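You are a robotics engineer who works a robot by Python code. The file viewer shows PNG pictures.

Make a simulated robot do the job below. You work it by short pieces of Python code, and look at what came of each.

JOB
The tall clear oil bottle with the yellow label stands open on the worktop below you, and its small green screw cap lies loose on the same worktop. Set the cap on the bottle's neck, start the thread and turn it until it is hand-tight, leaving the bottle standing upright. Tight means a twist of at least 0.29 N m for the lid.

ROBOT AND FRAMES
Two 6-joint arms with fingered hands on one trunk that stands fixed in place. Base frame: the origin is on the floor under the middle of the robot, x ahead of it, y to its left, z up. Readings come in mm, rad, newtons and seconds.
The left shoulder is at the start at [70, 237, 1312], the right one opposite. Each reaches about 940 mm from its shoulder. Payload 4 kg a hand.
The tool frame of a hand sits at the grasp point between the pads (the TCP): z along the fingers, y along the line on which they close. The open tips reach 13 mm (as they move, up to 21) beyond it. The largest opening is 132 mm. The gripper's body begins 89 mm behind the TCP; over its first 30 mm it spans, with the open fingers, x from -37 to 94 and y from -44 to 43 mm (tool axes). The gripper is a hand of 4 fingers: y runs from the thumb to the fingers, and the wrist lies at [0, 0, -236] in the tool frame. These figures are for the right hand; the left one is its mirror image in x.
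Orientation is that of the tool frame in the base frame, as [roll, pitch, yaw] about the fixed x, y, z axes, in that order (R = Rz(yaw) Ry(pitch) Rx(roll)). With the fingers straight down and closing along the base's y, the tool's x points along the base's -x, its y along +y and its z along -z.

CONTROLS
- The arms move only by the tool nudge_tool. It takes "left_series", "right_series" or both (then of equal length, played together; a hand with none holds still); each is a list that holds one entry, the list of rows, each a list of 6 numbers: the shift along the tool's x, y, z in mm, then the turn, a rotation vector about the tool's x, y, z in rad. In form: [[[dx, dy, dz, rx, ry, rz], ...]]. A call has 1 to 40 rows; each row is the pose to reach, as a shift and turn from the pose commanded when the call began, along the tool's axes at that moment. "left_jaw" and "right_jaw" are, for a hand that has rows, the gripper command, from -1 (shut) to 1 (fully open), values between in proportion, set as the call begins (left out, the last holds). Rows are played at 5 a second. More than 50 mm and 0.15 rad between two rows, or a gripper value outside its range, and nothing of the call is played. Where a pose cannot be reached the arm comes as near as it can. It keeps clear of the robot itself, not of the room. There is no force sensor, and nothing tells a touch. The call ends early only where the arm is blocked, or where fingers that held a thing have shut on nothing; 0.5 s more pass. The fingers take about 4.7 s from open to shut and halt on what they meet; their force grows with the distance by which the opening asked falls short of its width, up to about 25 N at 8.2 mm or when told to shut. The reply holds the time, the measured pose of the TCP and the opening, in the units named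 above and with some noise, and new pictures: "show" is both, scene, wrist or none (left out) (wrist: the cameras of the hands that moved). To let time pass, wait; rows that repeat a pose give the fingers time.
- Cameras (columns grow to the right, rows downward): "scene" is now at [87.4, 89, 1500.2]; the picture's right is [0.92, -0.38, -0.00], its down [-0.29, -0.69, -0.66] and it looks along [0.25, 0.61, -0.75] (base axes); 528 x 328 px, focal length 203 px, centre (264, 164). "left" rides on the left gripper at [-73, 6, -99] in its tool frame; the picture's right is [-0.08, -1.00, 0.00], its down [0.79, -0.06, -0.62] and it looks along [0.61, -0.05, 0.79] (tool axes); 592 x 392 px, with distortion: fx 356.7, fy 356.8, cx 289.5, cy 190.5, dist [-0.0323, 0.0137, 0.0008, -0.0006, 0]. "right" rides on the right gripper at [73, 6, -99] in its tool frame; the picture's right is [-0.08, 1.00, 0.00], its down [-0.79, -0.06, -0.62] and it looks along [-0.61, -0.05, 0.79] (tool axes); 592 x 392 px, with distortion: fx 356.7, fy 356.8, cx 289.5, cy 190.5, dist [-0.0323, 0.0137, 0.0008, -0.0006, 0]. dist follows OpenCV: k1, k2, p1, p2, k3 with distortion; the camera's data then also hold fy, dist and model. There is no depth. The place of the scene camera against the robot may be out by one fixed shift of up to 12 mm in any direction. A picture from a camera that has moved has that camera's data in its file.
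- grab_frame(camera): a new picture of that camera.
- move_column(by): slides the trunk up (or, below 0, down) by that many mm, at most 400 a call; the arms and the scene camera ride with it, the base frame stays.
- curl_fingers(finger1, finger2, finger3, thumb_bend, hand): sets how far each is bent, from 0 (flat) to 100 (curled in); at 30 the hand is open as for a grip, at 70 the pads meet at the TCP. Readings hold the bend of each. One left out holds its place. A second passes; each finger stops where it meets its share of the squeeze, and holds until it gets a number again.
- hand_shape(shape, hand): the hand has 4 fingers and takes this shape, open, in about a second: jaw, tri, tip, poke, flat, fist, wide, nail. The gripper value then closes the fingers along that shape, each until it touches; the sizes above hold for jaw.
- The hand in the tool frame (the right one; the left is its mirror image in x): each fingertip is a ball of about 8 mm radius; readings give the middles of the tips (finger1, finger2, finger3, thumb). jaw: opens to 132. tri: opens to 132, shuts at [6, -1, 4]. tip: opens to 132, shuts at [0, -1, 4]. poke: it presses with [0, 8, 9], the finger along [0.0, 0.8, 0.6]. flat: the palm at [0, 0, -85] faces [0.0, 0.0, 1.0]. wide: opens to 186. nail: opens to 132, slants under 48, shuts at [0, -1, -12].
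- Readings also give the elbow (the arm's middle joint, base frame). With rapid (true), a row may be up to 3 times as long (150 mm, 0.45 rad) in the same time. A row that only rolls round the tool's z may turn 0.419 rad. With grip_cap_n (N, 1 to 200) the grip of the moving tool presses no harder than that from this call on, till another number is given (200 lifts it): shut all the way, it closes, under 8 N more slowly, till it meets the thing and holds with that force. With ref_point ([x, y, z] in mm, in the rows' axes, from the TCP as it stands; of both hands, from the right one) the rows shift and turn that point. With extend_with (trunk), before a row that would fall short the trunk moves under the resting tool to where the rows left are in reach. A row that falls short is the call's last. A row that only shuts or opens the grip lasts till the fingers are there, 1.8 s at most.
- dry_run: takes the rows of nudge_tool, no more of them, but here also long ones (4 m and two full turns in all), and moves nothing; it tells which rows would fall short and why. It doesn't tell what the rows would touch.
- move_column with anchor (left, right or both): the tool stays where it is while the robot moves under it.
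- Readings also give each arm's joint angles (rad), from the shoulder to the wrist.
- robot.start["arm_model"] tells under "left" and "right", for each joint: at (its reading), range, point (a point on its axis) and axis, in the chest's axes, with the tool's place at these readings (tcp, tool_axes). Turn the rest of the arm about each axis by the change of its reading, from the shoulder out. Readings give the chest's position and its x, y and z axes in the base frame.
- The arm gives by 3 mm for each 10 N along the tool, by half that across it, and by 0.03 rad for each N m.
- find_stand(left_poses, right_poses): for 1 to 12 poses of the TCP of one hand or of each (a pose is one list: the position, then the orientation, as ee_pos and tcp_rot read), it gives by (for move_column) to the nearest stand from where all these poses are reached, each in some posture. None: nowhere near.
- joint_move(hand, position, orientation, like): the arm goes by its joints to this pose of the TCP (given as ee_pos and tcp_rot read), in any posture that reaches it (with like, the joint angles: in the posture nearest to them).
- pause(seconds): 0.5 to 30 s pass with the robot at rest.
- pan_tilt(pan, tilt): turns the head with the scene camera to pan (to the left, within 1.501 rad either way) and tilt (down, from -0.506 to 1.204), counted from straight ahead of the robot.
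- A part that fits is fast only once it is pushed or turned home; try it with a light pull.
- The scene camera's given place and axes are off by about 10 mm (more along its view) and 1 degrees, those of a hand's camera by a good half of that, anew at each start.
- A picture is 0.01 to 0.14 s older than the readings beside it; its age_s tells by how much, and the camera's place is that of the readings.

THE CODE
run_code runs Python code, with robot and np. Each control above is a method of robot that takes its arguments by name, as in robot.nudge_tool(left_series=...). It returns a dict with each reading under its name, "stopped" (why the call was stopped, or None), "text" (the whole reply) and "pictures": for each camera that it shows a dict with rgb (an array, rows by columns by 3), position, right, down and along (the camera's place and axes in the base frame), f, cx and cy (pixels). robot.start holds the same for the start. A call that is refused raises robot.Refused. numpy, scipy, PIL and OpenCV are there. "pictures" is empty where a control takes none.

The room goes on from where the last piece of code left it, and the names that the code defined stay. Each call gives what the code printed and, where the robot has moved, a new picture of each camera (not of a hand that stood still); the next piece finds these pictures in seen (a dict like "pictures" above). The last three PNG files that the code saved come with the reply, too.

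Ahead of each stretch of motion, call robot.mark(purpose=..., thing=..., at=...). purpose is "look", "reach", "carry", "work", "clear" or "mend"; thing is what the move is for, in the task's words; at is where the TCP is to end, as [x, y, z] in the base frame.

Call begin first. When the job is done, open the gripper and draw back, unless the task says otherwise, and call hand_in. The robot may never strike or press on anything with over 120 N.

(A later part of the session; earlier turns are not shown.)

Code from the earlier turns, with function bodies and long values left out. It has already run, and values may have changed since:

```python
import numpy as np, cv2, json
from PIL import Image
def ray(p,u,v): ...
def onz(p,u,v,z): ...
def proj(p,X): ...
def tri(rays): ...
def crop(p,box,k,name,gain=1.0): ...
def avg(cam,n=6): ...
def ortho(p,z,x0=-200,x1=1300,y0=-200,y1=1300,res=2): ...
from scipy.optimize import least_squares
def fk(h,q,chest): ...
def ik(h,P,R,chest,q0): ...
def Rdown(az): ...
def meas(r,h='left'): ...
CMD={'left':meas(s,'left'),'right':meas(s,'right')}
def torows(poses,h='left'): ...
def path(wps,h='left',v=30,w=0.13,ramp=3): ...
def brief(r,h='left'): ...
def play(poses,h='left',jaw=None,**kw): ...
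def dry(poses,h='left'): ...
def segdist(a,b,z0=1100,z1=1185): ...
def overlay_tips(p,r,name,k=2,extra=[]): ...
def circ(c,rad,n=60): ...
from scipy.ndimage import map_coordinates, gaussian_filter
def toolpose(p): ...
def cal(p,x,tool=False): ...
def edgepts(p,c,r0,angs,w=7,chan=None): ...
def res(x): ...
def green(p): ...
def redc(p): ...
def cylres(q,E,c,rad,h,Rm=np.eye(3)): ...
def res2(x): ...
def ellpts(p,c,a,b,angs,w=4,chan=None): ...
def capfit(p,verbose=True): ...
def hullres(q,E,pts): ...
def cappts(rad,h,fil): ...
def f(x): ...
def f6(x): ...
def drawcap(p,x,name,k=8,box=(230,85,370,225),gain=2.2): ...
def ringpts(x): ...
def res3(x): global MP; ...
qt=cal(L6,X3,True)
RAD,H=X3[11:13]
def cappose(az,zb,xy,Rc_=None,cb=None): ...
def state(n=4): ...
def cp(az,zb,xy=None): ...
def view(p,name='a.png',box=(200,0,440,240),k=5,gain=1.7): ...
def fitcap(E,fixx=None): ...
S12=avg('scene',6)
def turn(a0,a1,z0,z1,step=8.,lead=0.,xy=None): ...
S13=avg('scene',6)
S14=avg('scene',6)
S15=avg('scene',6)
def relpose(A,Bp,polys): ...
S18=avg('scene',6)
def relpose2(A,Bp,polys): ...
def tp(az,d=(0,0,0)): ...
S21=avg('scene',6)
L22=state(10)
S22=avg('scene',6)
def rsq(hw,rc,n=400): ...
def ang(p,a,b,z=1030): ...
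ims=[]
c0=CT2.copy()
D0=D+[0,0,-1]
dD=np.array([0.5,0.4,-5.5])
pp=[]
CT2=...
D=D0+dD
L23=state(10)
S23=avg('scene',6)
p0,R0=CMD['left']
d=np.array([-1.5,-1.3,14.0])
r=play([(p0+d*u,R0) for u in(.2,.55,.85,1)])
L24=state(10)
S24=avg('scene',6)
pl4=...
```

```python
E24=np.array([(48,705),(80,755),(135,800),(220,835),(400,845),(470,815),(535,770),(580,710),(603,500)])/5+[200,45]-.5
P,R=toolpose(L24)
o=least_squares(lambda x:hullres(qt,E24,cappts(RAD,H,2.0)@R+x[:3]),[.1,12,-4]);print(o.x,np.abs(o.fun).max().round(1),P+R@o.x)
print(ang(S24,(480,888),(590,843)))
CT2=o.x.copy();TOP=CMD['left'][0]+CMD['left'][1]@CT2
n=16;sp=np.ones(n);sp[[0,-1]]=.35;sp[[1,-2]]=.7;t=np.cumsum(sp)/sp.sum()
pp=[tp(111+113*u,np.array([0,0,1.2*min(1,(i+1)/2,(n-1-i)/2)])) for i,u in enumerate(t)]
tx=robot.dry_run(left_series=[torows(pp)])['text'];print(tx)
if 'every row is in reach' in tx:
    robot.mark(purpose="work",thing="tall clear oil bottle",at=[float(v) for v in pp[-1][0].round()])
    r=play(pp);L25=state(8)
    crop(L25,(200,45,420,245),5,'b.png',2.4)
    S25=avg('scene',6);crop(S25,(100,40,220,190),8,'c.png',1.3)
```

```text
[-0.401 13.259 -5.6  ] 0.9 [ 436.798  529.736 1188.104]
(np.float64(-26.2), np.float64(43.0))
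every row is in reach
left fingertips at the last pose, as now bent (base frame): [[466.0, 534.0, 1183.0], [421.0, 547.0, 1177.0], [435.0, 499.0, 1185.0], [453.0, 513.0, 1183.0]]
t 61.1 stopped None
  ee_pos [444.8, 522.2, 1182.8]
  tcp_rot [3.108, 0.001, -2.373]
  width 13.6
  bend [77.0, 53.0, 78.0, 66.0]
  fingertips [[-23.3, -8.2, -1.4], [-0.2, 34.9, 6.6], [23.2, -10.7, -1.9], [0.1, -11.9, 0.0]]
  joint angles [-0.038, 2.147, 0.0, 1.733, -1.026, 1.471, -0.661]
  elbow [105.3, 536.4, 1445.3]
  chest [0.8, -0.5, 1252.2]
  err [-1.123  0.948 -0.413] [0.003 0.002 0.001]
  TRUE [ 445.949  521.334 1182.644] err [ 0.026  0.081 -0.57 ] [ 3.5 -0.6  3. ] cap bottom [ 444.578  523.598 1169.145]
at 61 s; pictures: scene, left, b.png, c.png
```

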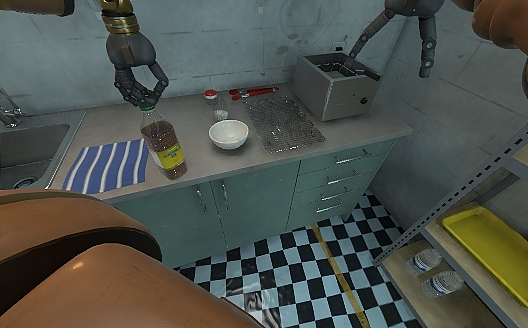

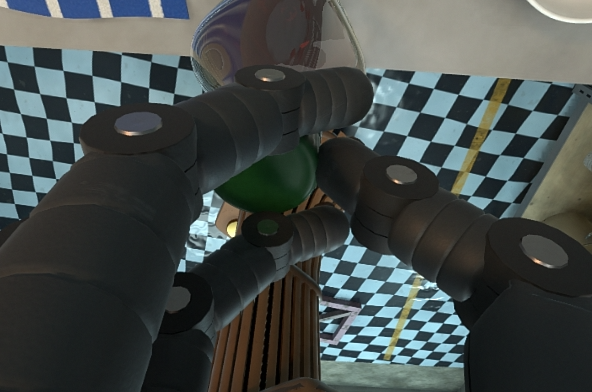

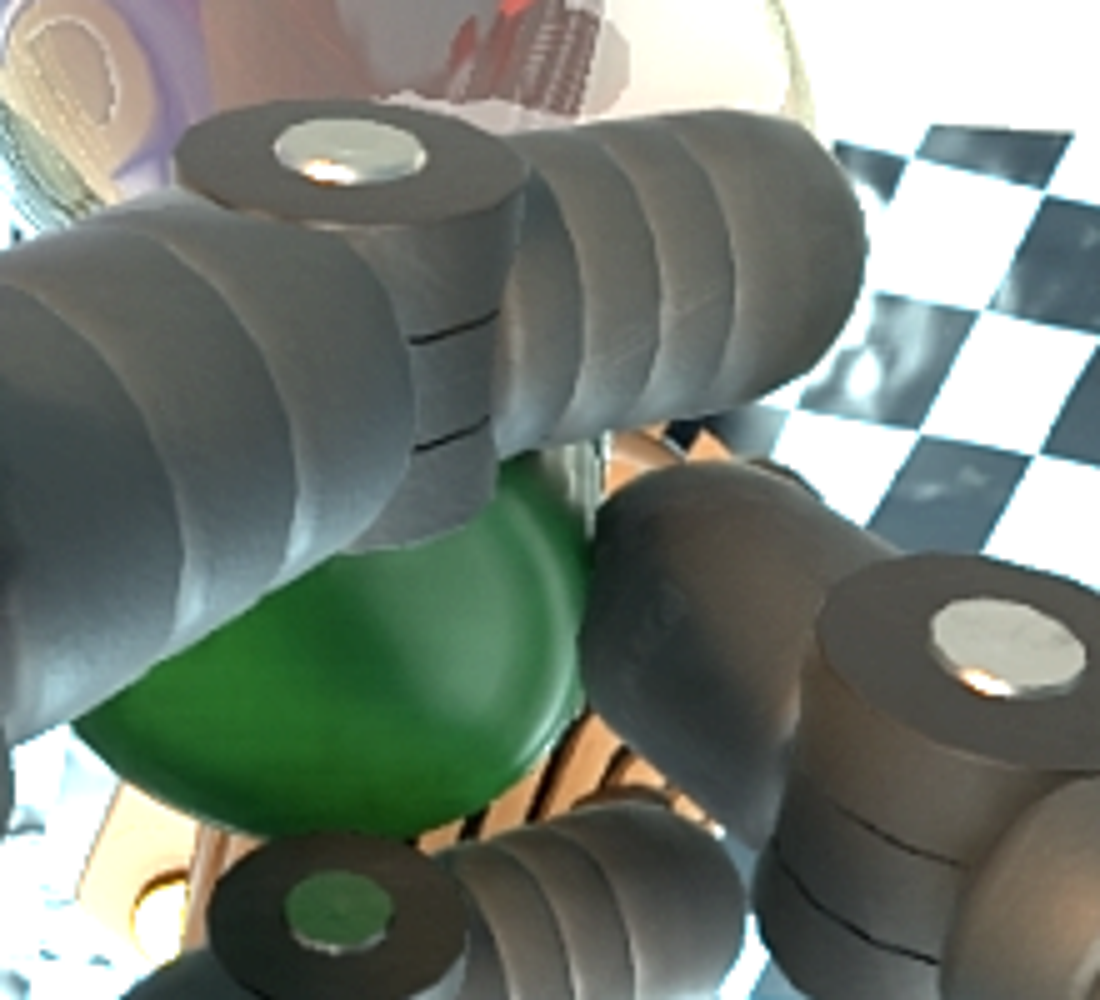

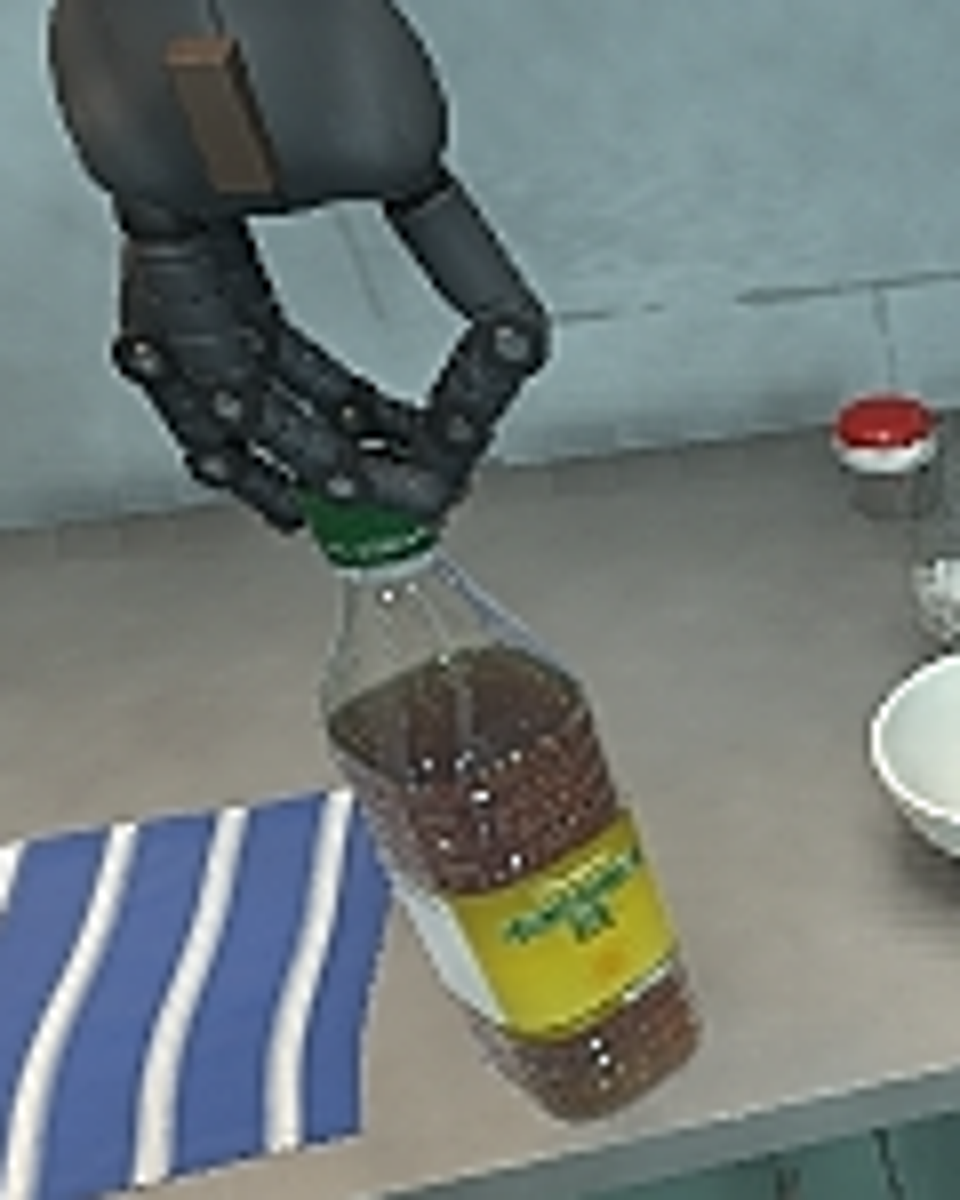

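```python
robot.mark(purpose="clear",thing="small green screw cap",at=[400,500,1320])
r=robot.curl_fingers(finger1=50,finger3=50,hand='left');brief(r)
L26=state(4);crop(L26,(0,0,592,392),2,'a.png',1.6)
S26=avg('scene',4);crop(S26,(100,40,220,190),8,'c.png',1.3)
```

```text
t 62.0 stopped None
  ee_pos [445.3, 521.6, 1184.0]
  tcp_rot [3.108, -0.002, -2.369]
  width 10.7
  bend [74.0, 51.0, 76.0, 67.0]
  fingertips [[-23.4, 1.4, 0.2], [0.5, 38.1, 7.9], [23.0, -7.0, 1.7], [0.2, -8.6, 0.1]]
  joint angles [-0.04, 2.152, 0.0, 1.731, -1.021, 1.471, -0.661]
  elbow [108.2, 535.7, 1447.7]
  chest [0.3, -0.8, 1251.4]
  err [-0.623  0.348  0.787] [0.001 0.004 0.005]
  TRUE [ 444.851  520.131 1184.597] err [-1.072 -1.121  1.384] [3.3 2.2 2.6] cap bottom [ 443.443  522.393 1171.101]
at 62 s; pictures: scene, a.png, c.png
```

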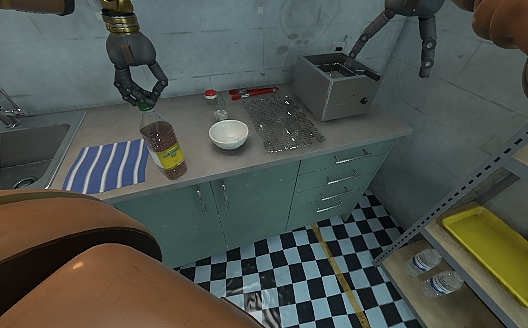

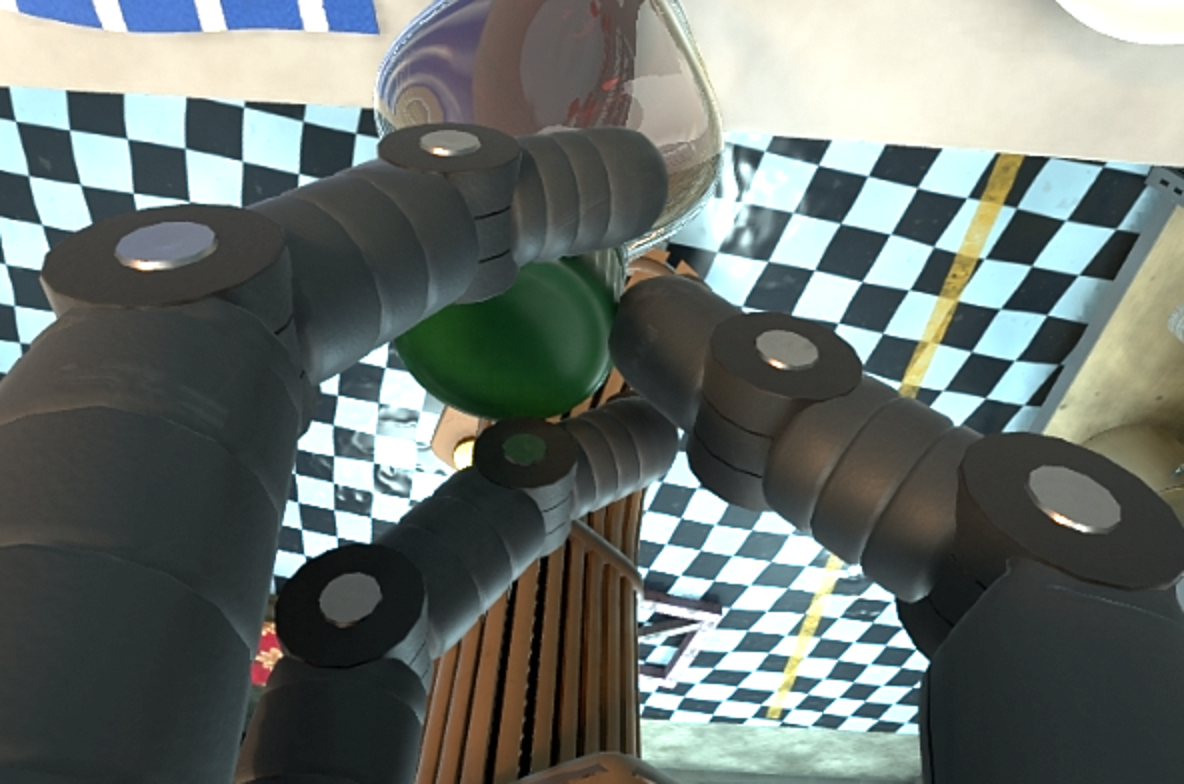

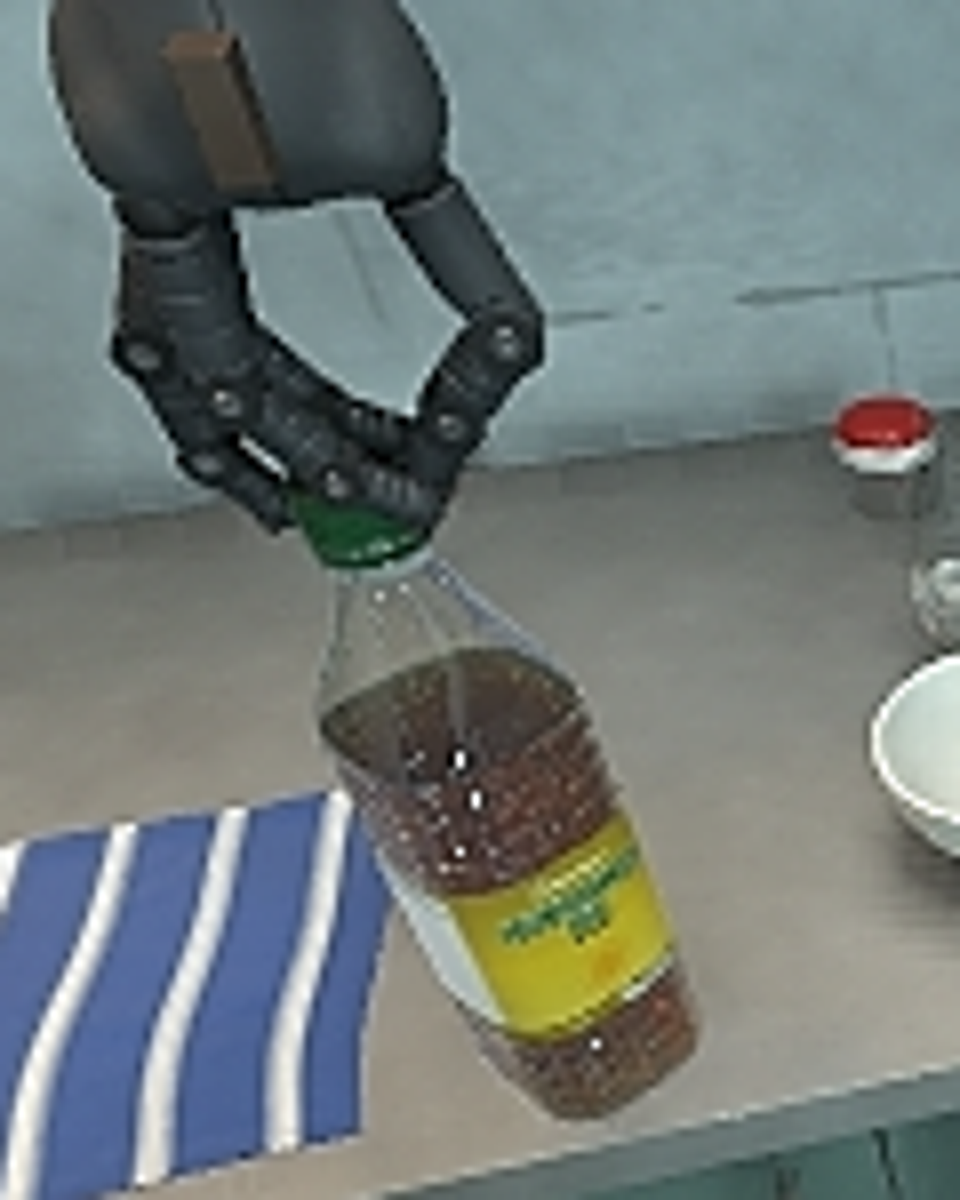

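```python
r=robot.pause(seconds=0.5);brief(r)
L27=state(4);crop(L27,(0,0,592,392),2,'a.png',1.6)
```

```text
t 62.5 stopped None
  ee_pos [445.3, 521.8, 1186.6]
  tcp_rot [3.108, 0.001, -2.373]
  width 11.4
  bend [72.0, 51.0, 75.0, 67.0]
  fingertips [[-22.3, 5.1, 2.1], [-0.5, 38.5, 7.7], [23.4, -5.3, 1.3], [-0.3, -7.9, -0.9]]
  joint angles [-0.04, 2.154, 0.0, 1.731, -1.021, 1.471, -0.663]
  elbow [108.2, 535.7, 1447.7]
  chest [0.3, -1.0, 1251.4]
  err [-0.623  0.548  3.387] [0.003 0.002 0.001]
  TRUE [ 445.52   520.374 1184.59 ] err [-0.403 -0.878  1.377] [3.9 2.8 3. ] cap bottom [ 444.103  522.644 1171.097]
at 63 s; pictures: scene, a.png
```

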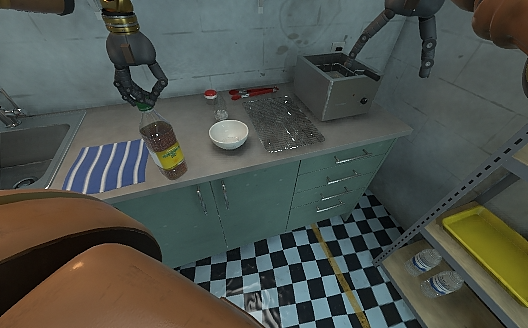

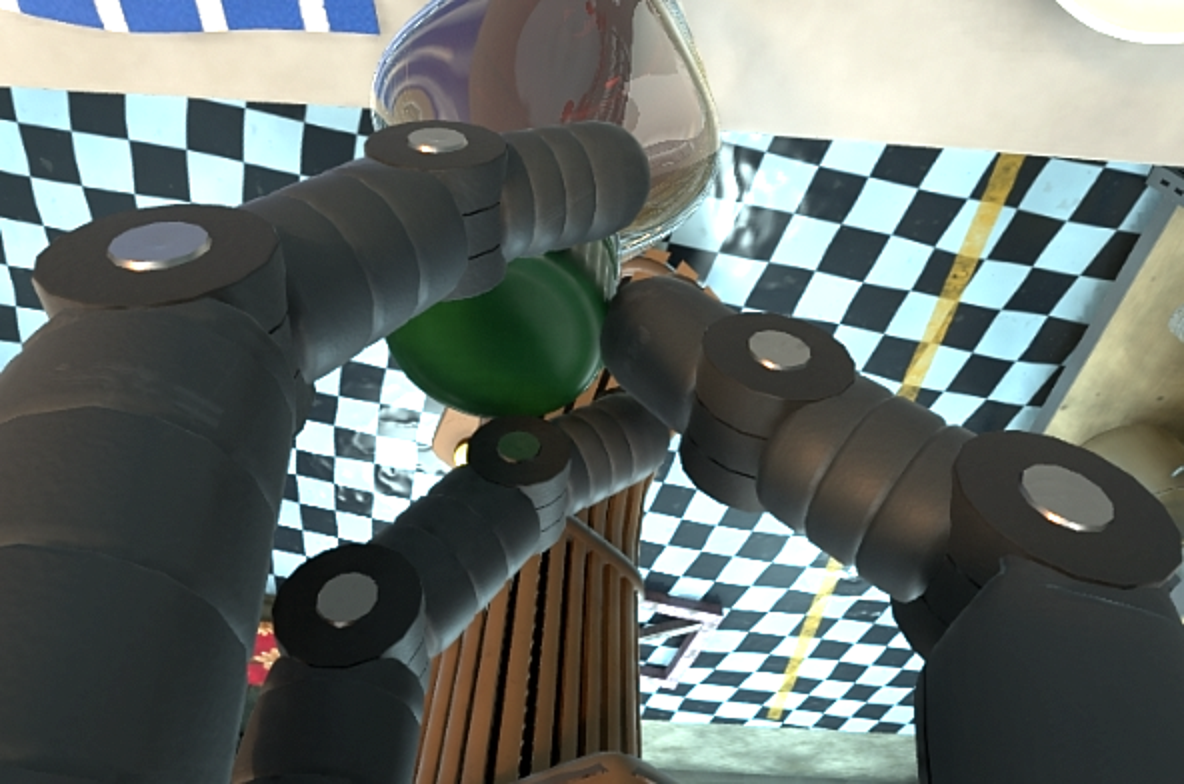

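```python
robot.mark(purpose="mend",thing="small green screw cap",at=[445,521,1183])
r=robot.curl_fingers(finger1=79,finger3=79,hand='left');brief(r)
L28=state(4);crop(L28,(0,0,592,392),2,'a.png',1.6)
S28=avg('scene',4);crop(S28,(100,40,220,190),8,'c.png',1.3)
```

```text
t 63.5 stopped None
  ee_pos [444.9, 522.3, 1182.5]
  tcp_rot [3.107, 0.0, -2.37]
  width 9.2
  bend [76.0, 51.0, 77.0, 67.0]
  fingertips [[-23.5, -2.8, -2.8], [0.3, 37.5, 7.9], [23.0, -2.5, -3.8], [0.0, -7.8, -0.7]]
  joint angles [-0.04, 2.15, 0.0, 1.733, -1.025, 1.47, -0.658]
  elbow [109.7, 535.6, 1444.2]
  chest [0.6, -0.5, 1251.3]
  err [-1.023  1.048 -0.713] [0.003 0.003 0.004]
  TRUE [ 446.352  519.18  1184.073] err [ 0.429 -2.073  0.859] [3.7 2.2 4.5] cap bottom [ 444.94   521.445 1170.578]
at 64 s; pictures: scene, a.png, c.png
```

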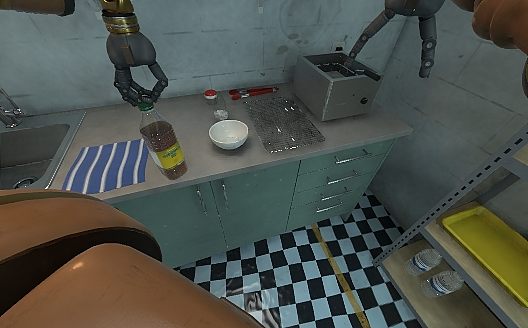

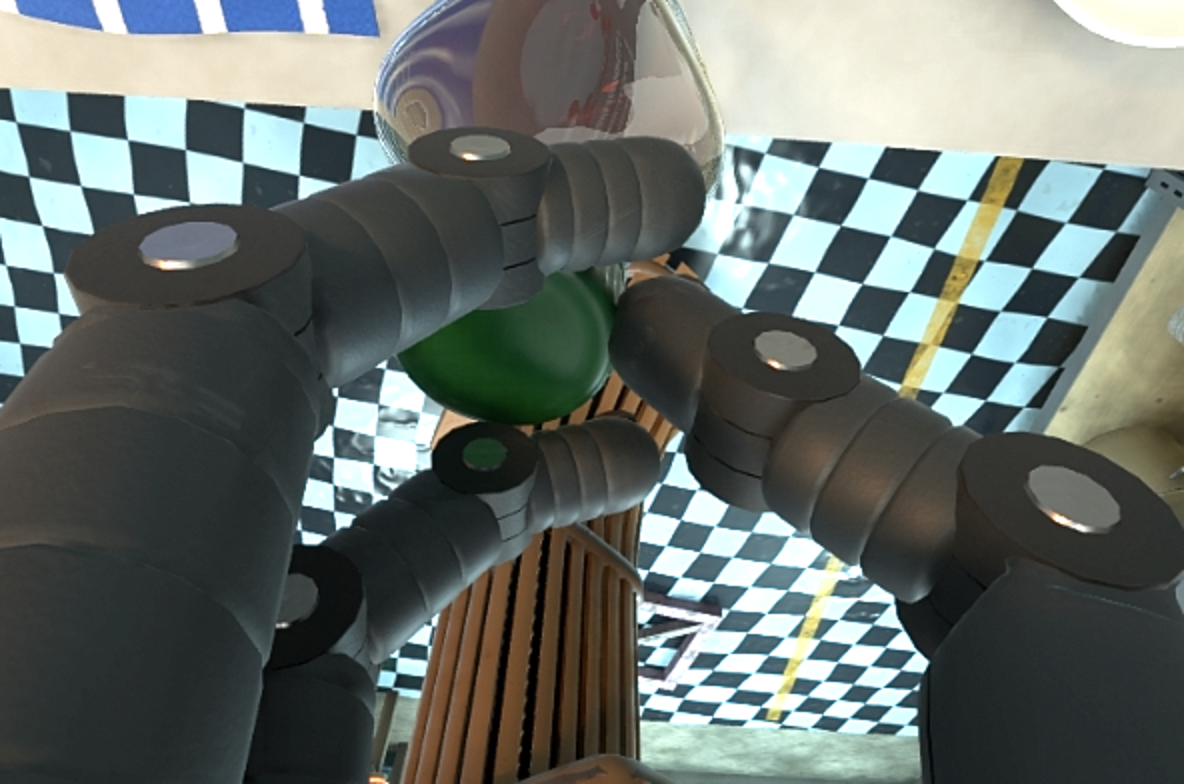

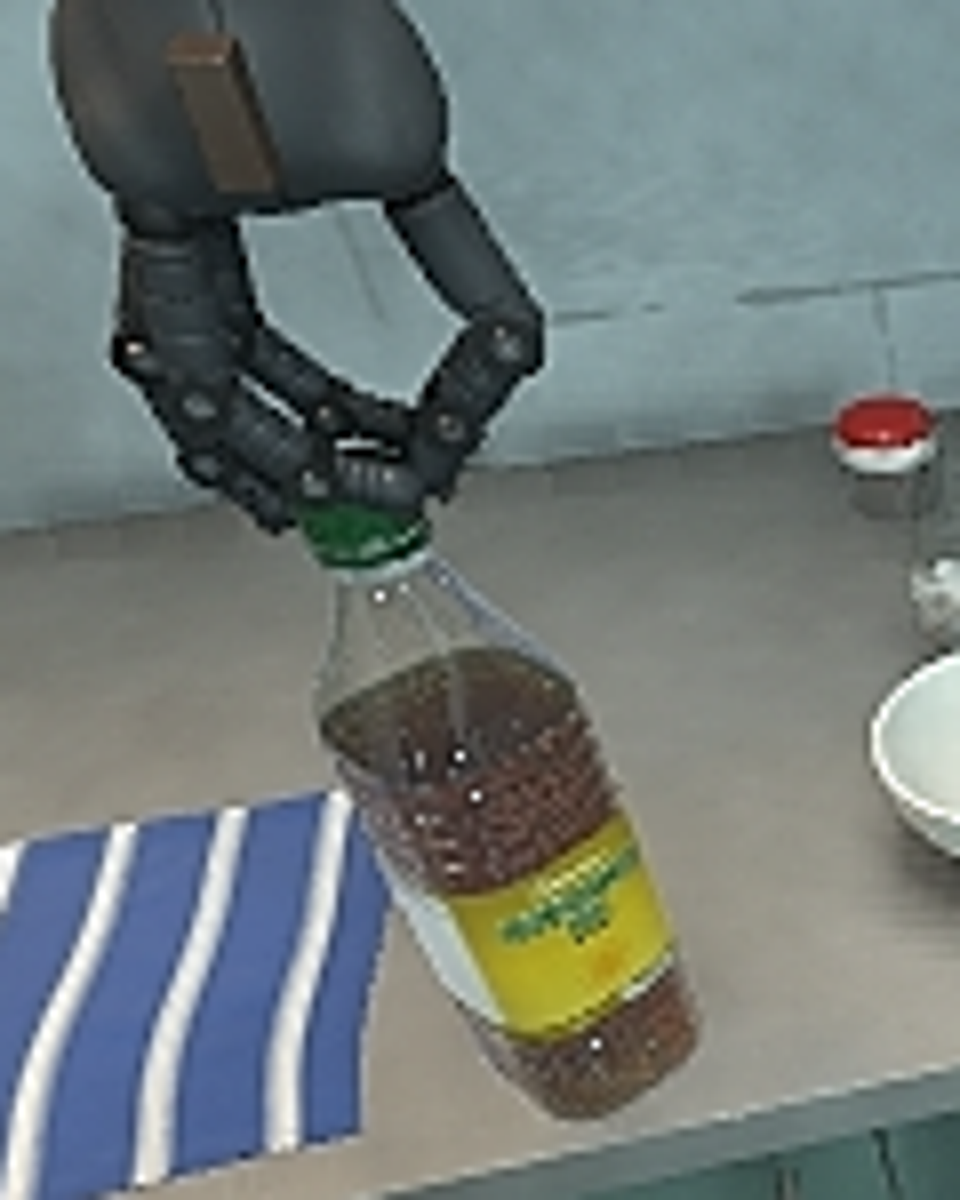

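```python
robot.mark(purpose="clear",thing="small green screw cap",at=[420,500,1320])
r=robot.curl_fingers(finger2=43,thumb_bend=57,hand='left');brief(r)
L29=state(4);crop(L29,(0,0,592,392),2,'a.png',1.6)
S29=avg('scene',4);crop(S29,(100,40,220,190),8,'c.png',1.3)
```

```text
t 64.7 stopped None
  ee_pos [444.8, 522.1, 1181.8]
  tcp_rot [3.11, 0.0, -2.373]
  width 18.5
  bend [77.0, 43.0, 79.0, 56.0]
  fingertips [[-23.5, -2.8, -2.8], [0.6, 52.5, 7.5], [22.8, -8.0, -7.2], [0.0, -27.3, -0.3]]
  joint angles [-0.035, 2.142, 0.0, 1.737, -1.03, 1.47, -0.66]
  elbow [108.2, 539.6, 1445.0]
  chest [0.3, -0.3, 1251.8]
  err [-1.123  0.848 -1.413] [0.001 0.001 0.001]
  TRUE [ 446.202  521.483 1182.002] err [ 0.279  0.23  -1.212] [ 0.1 -1.   1.4] cap bottom [ 444.841  523.703 1168.495]
at 65 s; pictures: scene, left, a.png, c.png
```

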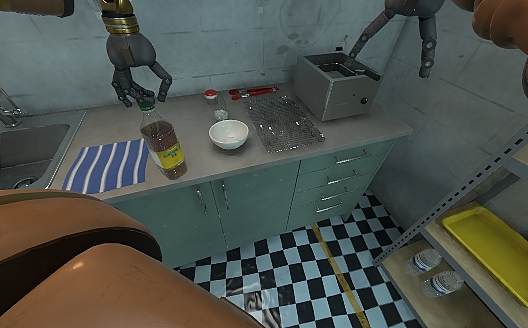

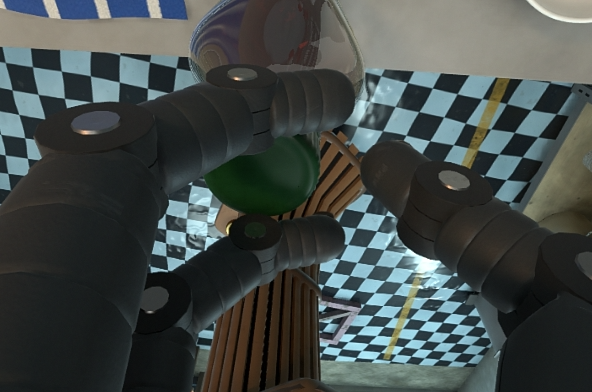

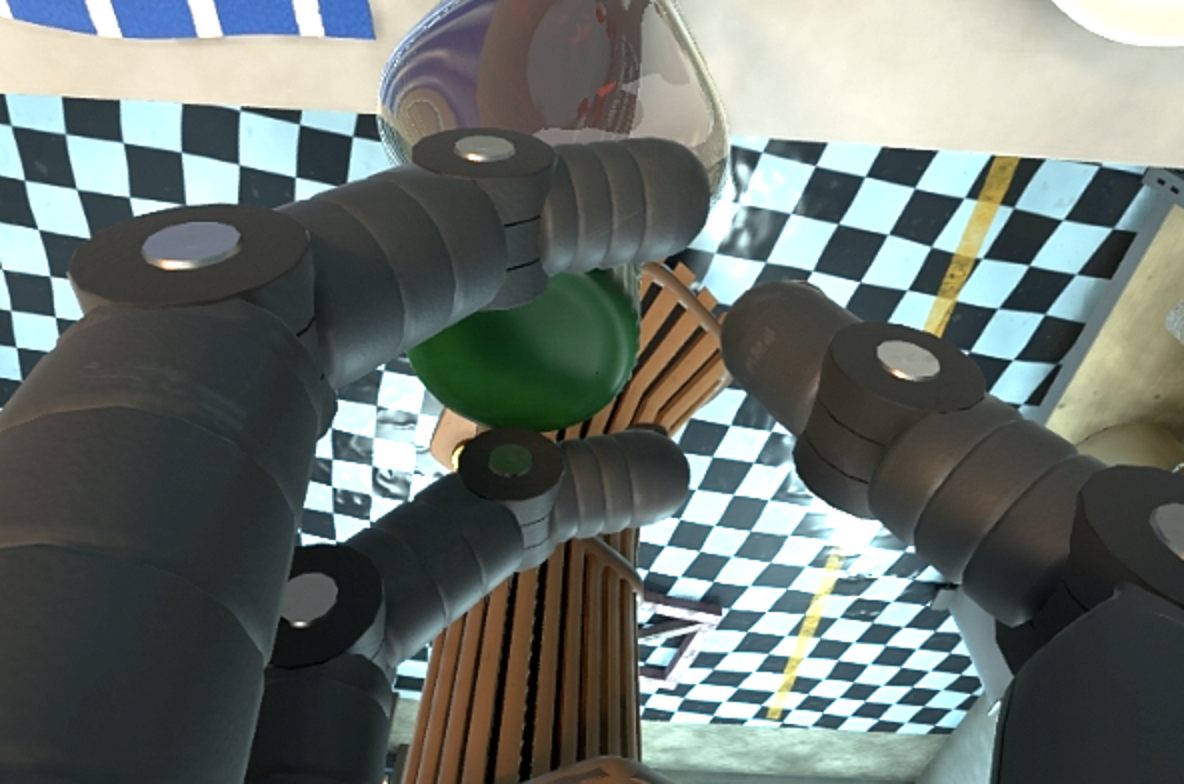

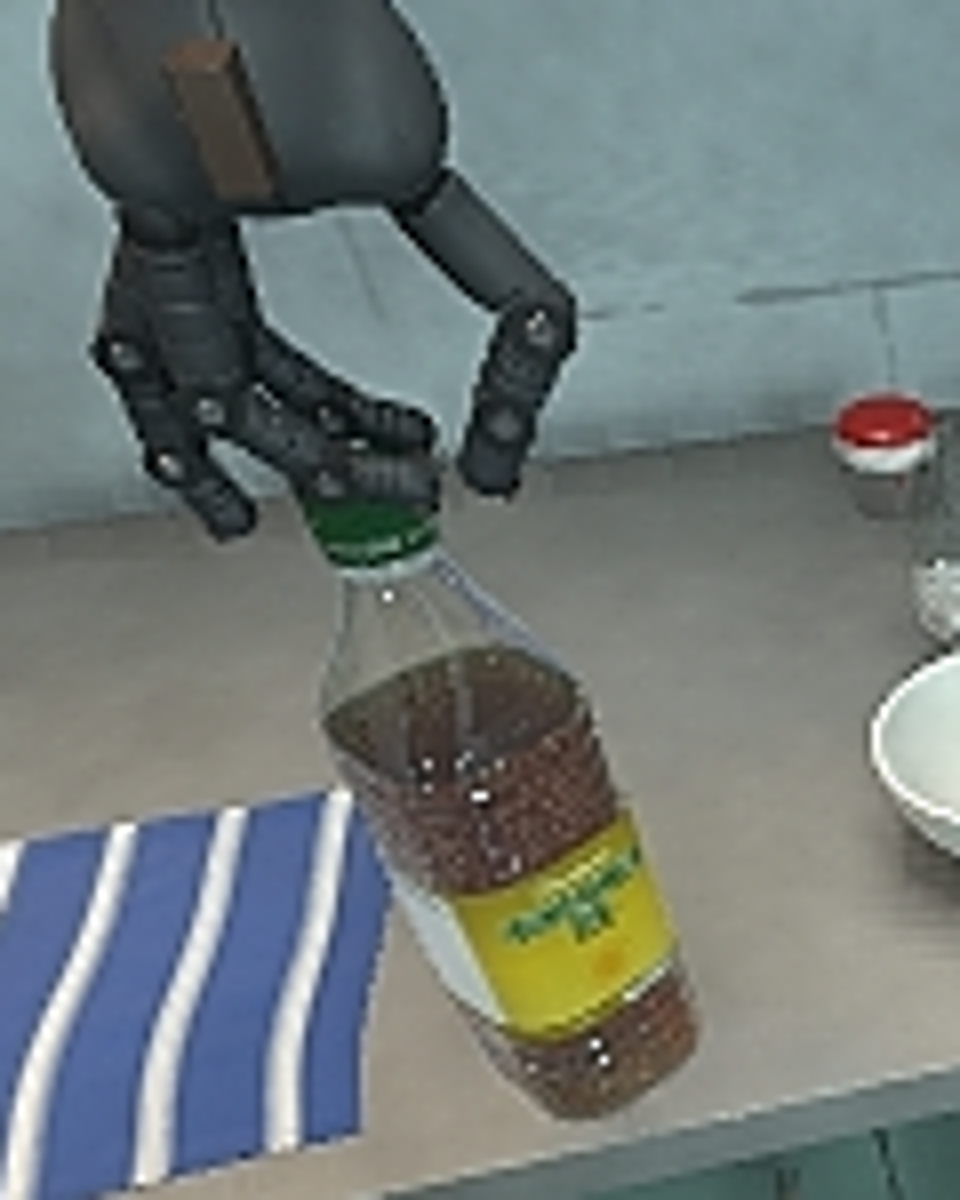

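```python
p0,R0=CMD['left']
r=play([(p0+[0,0,z],R0) for z in(3,9,18,28,35)]);L30=state(10)
crop(L30,(200,20,350,170),7,'a.png',2.0)
S30=avg('scene',4);crop(S30,(100,40,220,190),8,'c.png',1.3)
```

```text
t 66.1 stopped None
  ee_pos [446.2, 520.7, 1220.0]
  tcp_rot [3.11, 0.001, -2.373]
  width 22.7
  bend [77.0, 43.0, 79.0, 56.0]
  fingertips [[-23.5, -2.8, -2.8], [-0.2, 51.2, 5.0], [22.8, -8.0, -7.2], [-0.1, -32.7, 3.1]]
  joint angles [-0.028, 2.225, 0.0, 1.681, -0.942, 1.499, -0.712]
  elbow [108.8, 521.0, 1470.1]
  chest [0.2, -0.6, 1251.8]
  err [ 0.277 -0.552  1.787] [0.002 0.    0.001]
  TRUE [ 446.927  520.904 1218.575] err [ 1.004 -0.348  0.362] [ 1.  -0.5  0.7] cap bottom [ 445.561  523.138 1205.07 ]
at 66 s; pictures: scene, left, a.png, c.png
```

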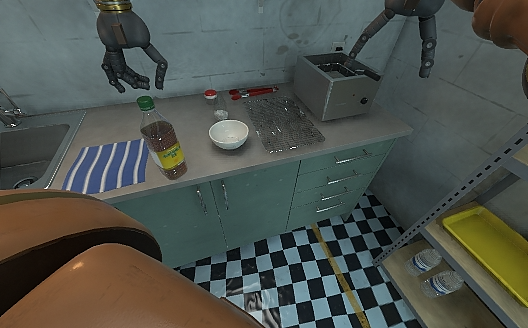

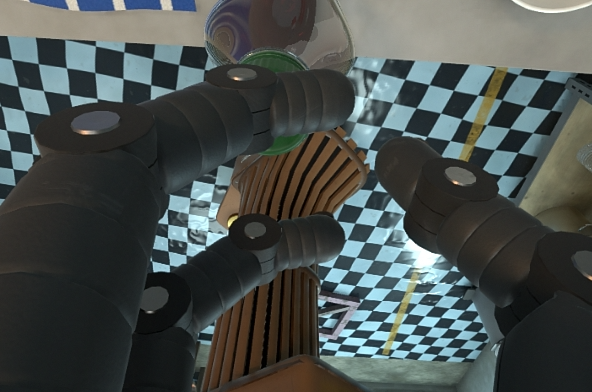

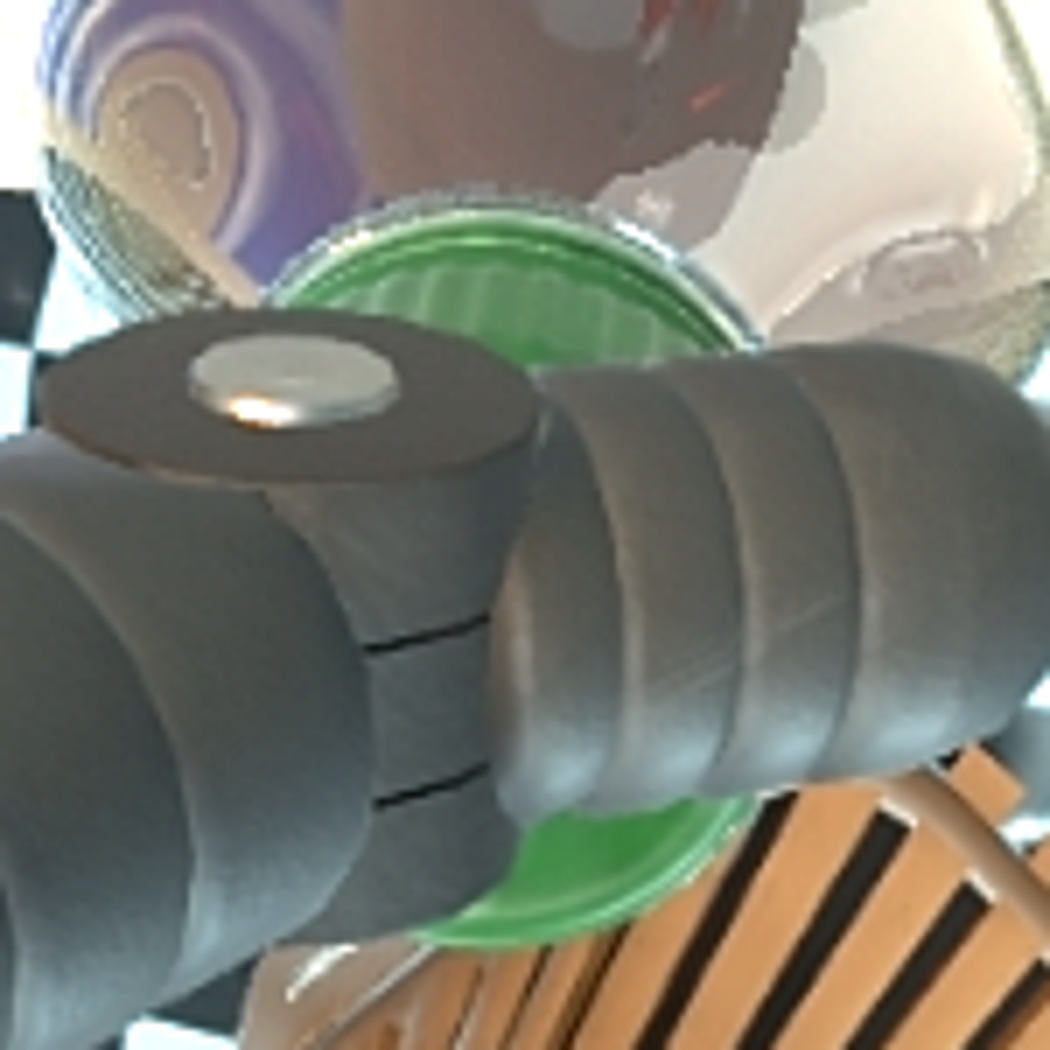

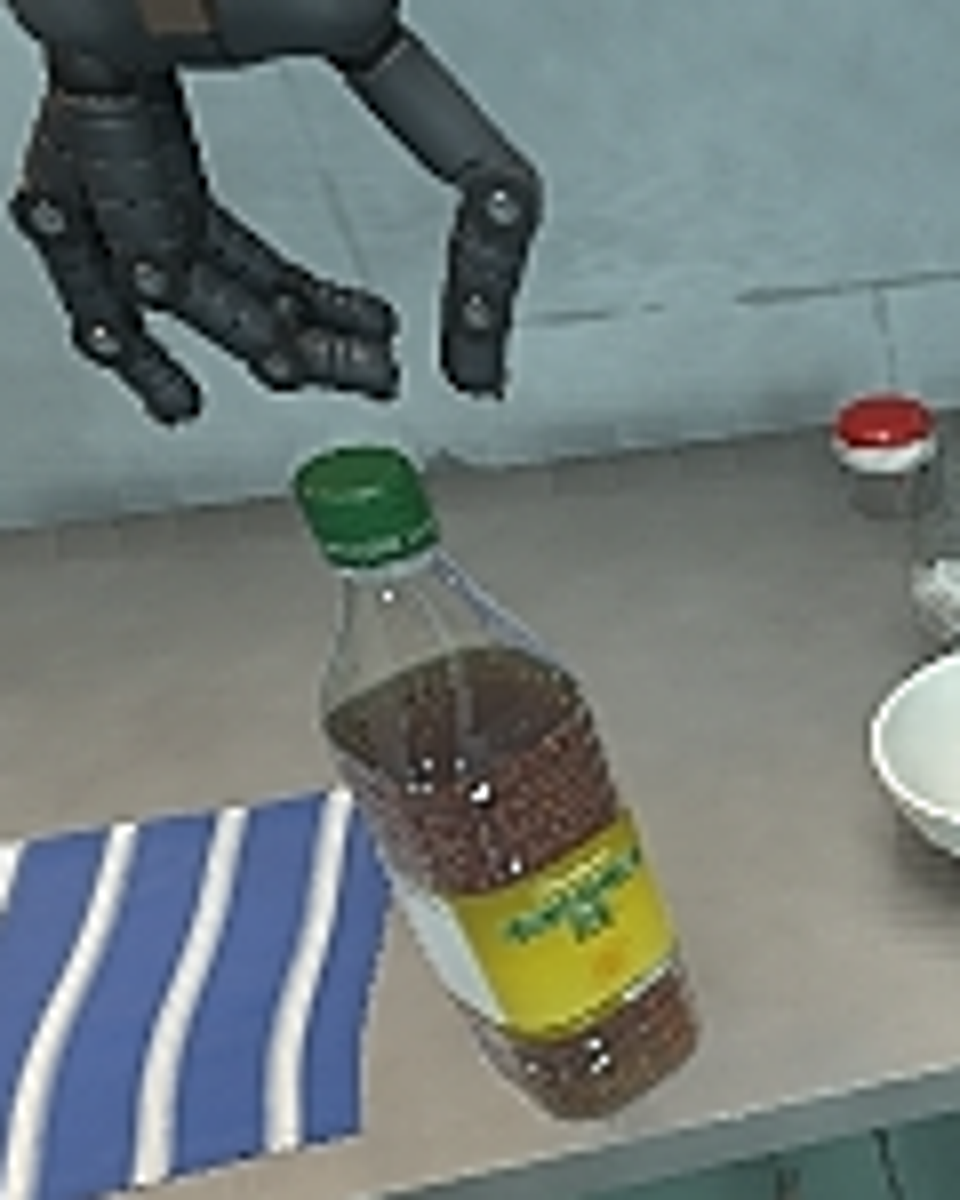

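```python
ims=[np.array(Image.fromarray(np.clip(p['rgb']*1.7,0,255).astype(np.uint8)).crop((170,0,400,170)).resize((690,510),Image.BICUBIC)) for p in(L22,L23,L24,L25)]
Image.fromarray(np.vstack([np.hstack(ims[:2]),np.hstack(ims[2:])])).save('a.png')
pts,nr=rsq(37,17);zs=np.arange(962,1035,1.5)
def unwrap(p,x):
    c,s_=np.cos(np.radians(x[0])),np.sin(np.radians(x[0]));M=np.array([[c,-s_],[s_,c]])
    Pp=pts@M.T+x[1:3];N=nr@M.T;v=p['position'][:2]-Pp;v/=np.linalg.norm(v,axis=1)[:,None];w=(N*v).sum(1)
    X=np.concatenate([np.c_[Pp,np.full(len(Pp),z+x[3])] for z in zs]);U=proj(p,X)-[1,2.3]
    im=np.stack([map_coordinates(gaussian_filter(p['rgb'][...,k].astype(float),.7),[U[:,1],U[:,0]],order=1) for k in range(3)],1).reshape(len(zs),-1,3)
    return im,w
seq=[('12',S12,-8),('25',S25,-11),('30',S30,-11),('13',S13,-12),('14',S14,-25),('15',S15,-78),('18',S18,-82),('22',S22,-98),('23',S23,-116),('24',S24,-118)]
x0=np.array([[a,434,528,0] for _,_,a in seq],float);W=np.array([np.clip(unwrap(p,x)[1]-.3,0,1) for (_,p,_),x in zip(seq,x0)])
def f(v):
    x=v.reshape(-1,4);I=np.array([unwrap(p,xx)[0] for (_,p,_),xx in zip(seq,x)]);w=W[:,None,:,None];T=(I*w).sum(0)/(w.sum(0)+1e-6)
    return np.r_[((I-T)*np.sqrt(w)/60).transpose(0,2,1,3)[W>0].ravel(),((x-x0)/[30,.7,.7,.7]).ravel(),(x[0,0]+8)*.5]
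o=least_squares(f,x0.ravel(),diff_step=None,max_nfev=12)
for (n_,_,_),x in zip(seq,o.x.reshape(-1,4)):print(n_,x.round(1))
Image.fromarray(np.clip(np.vstack([unwrap(p,x)[0][::-1]*(w>0)[None,:,None]*1.4 for (_,p,_),x,w in zip(seq,o.x.reshape(-1,4),W)]),0,255).astype(np.uint8)).resize((800,1000)).save('b.png')
```

```text
12 [ -8.  433.5 528.2  -0.2]
25 [-12.8 434.5 529.1   1.3]
30 [-12.1 434.3 529.2   1.4]
13 [-11.9 434.  527.8  -0.3]
14 [-22.3 432.8 527.4  -1.3]
15 [-79.4 434.4 527.1  -0.5]
18 [-84.4 435.  526.9  -0.5]
22 [-98.1 432.8 529.6   0.6]
23 [-118.1  432.6  529.6    0.8]
24 [-122.4  434.1  529.1    1.3]
at 66 s; pictures: a.png, b.png
```

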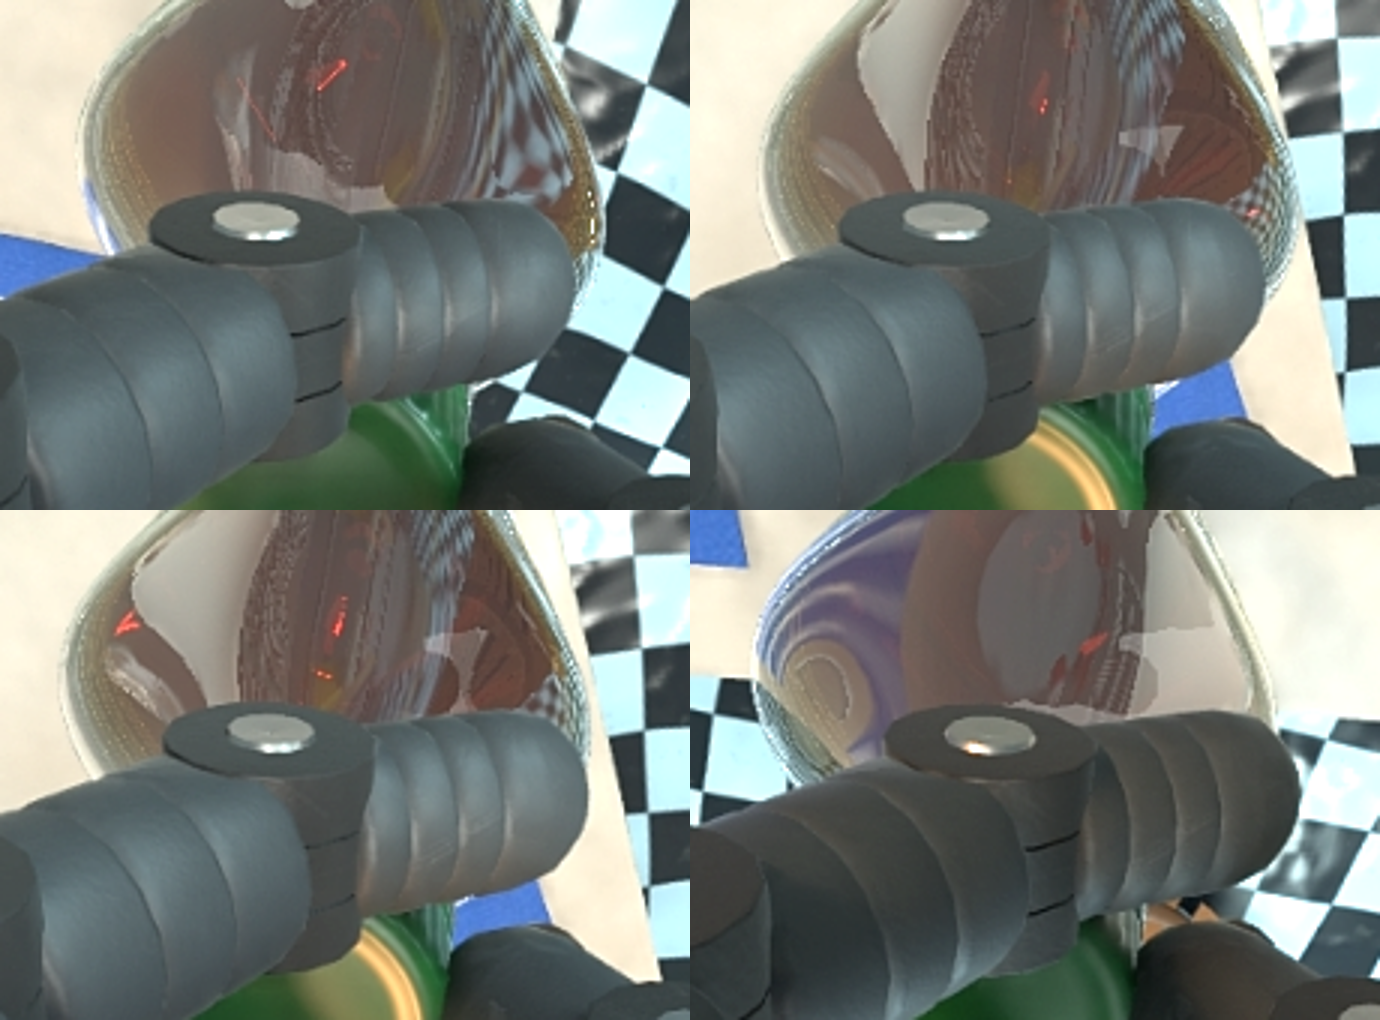

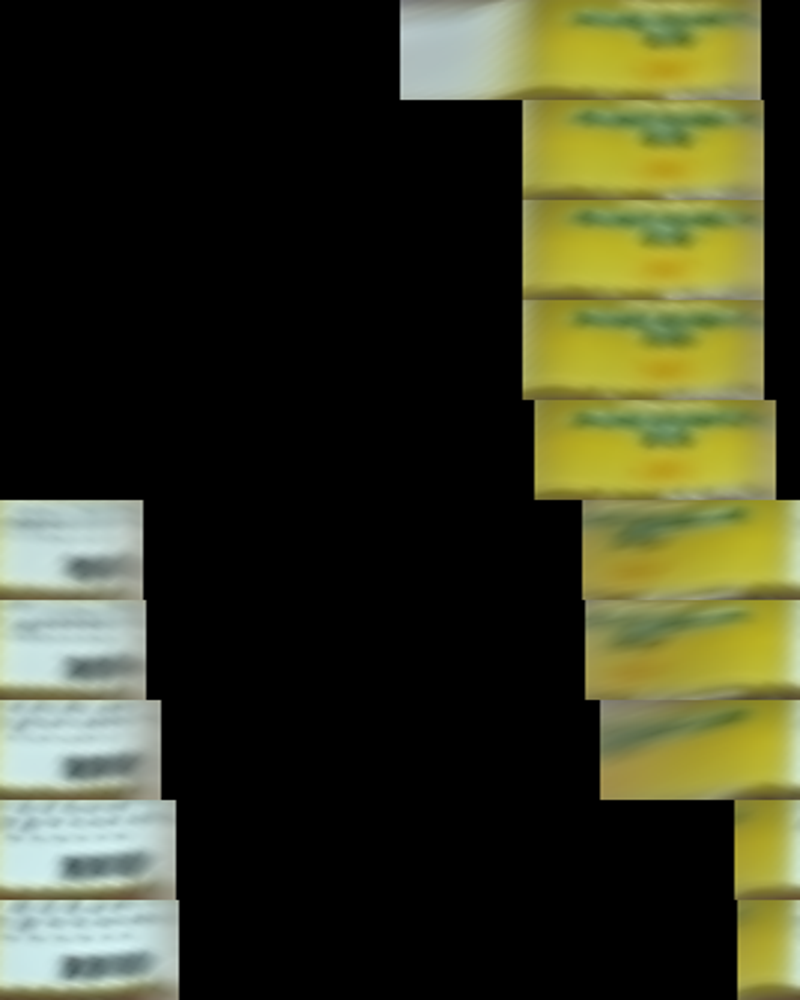

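```python
robot.mark(purpose="clear",thing="tall clear oil bottle",at=[390,500,1320])
p0,R0=CMD['left']
pp=path([([390,500,1320],R0)],v=14);tx=robot.dry_run(left_series=[torows(pp)])['text'];print(tx)
if 'every row is in reach' in tx:
    r=play(pp,jaw=1)
    if r['left_width']<125: r=robot.pause(seconds=float(np.clip((132-r['left_width'])/28,.5,4)));brief(r)
S31=avg('scene',6);crop(S31,(40,40,340,220),5,'c.png',1.3)
```

```text
every row is in reach
left fingertips at the last pose, as now bent (base frame): [[408.0, 514.0, 1322.0], [353.0, 538.0, 1315.0], [378.0, 479.0, 1326.0], [411.0, 478.0, 1314.0]]
t 68.5 stopped None
  ee_pos [390.8, 500.8, 1320.2]
  tcp_rot [3.11, 0.0, -2.373]
  width 131.7
  bend [30.0, 30.0, 30.0, 28.0]
  fingertips [[-23.8, 73.8, 5.5], [0.1, 73.8, 4.9], [22.9, 74.6, 5.2], [0.4, -76.3, 3.7]]
  joint angles [0.183, 2.316, 0.0, 1.681, -0.833, 1.7, -0.724]
  elbow [53.1, 496.8, 1497.1]
  chest [0.2, -0.5, 1251.8]
  err [0.8 0.8 0.2] [0.001 0.001 0.001]
at 69 s; pictures: scene, left, c.png
```

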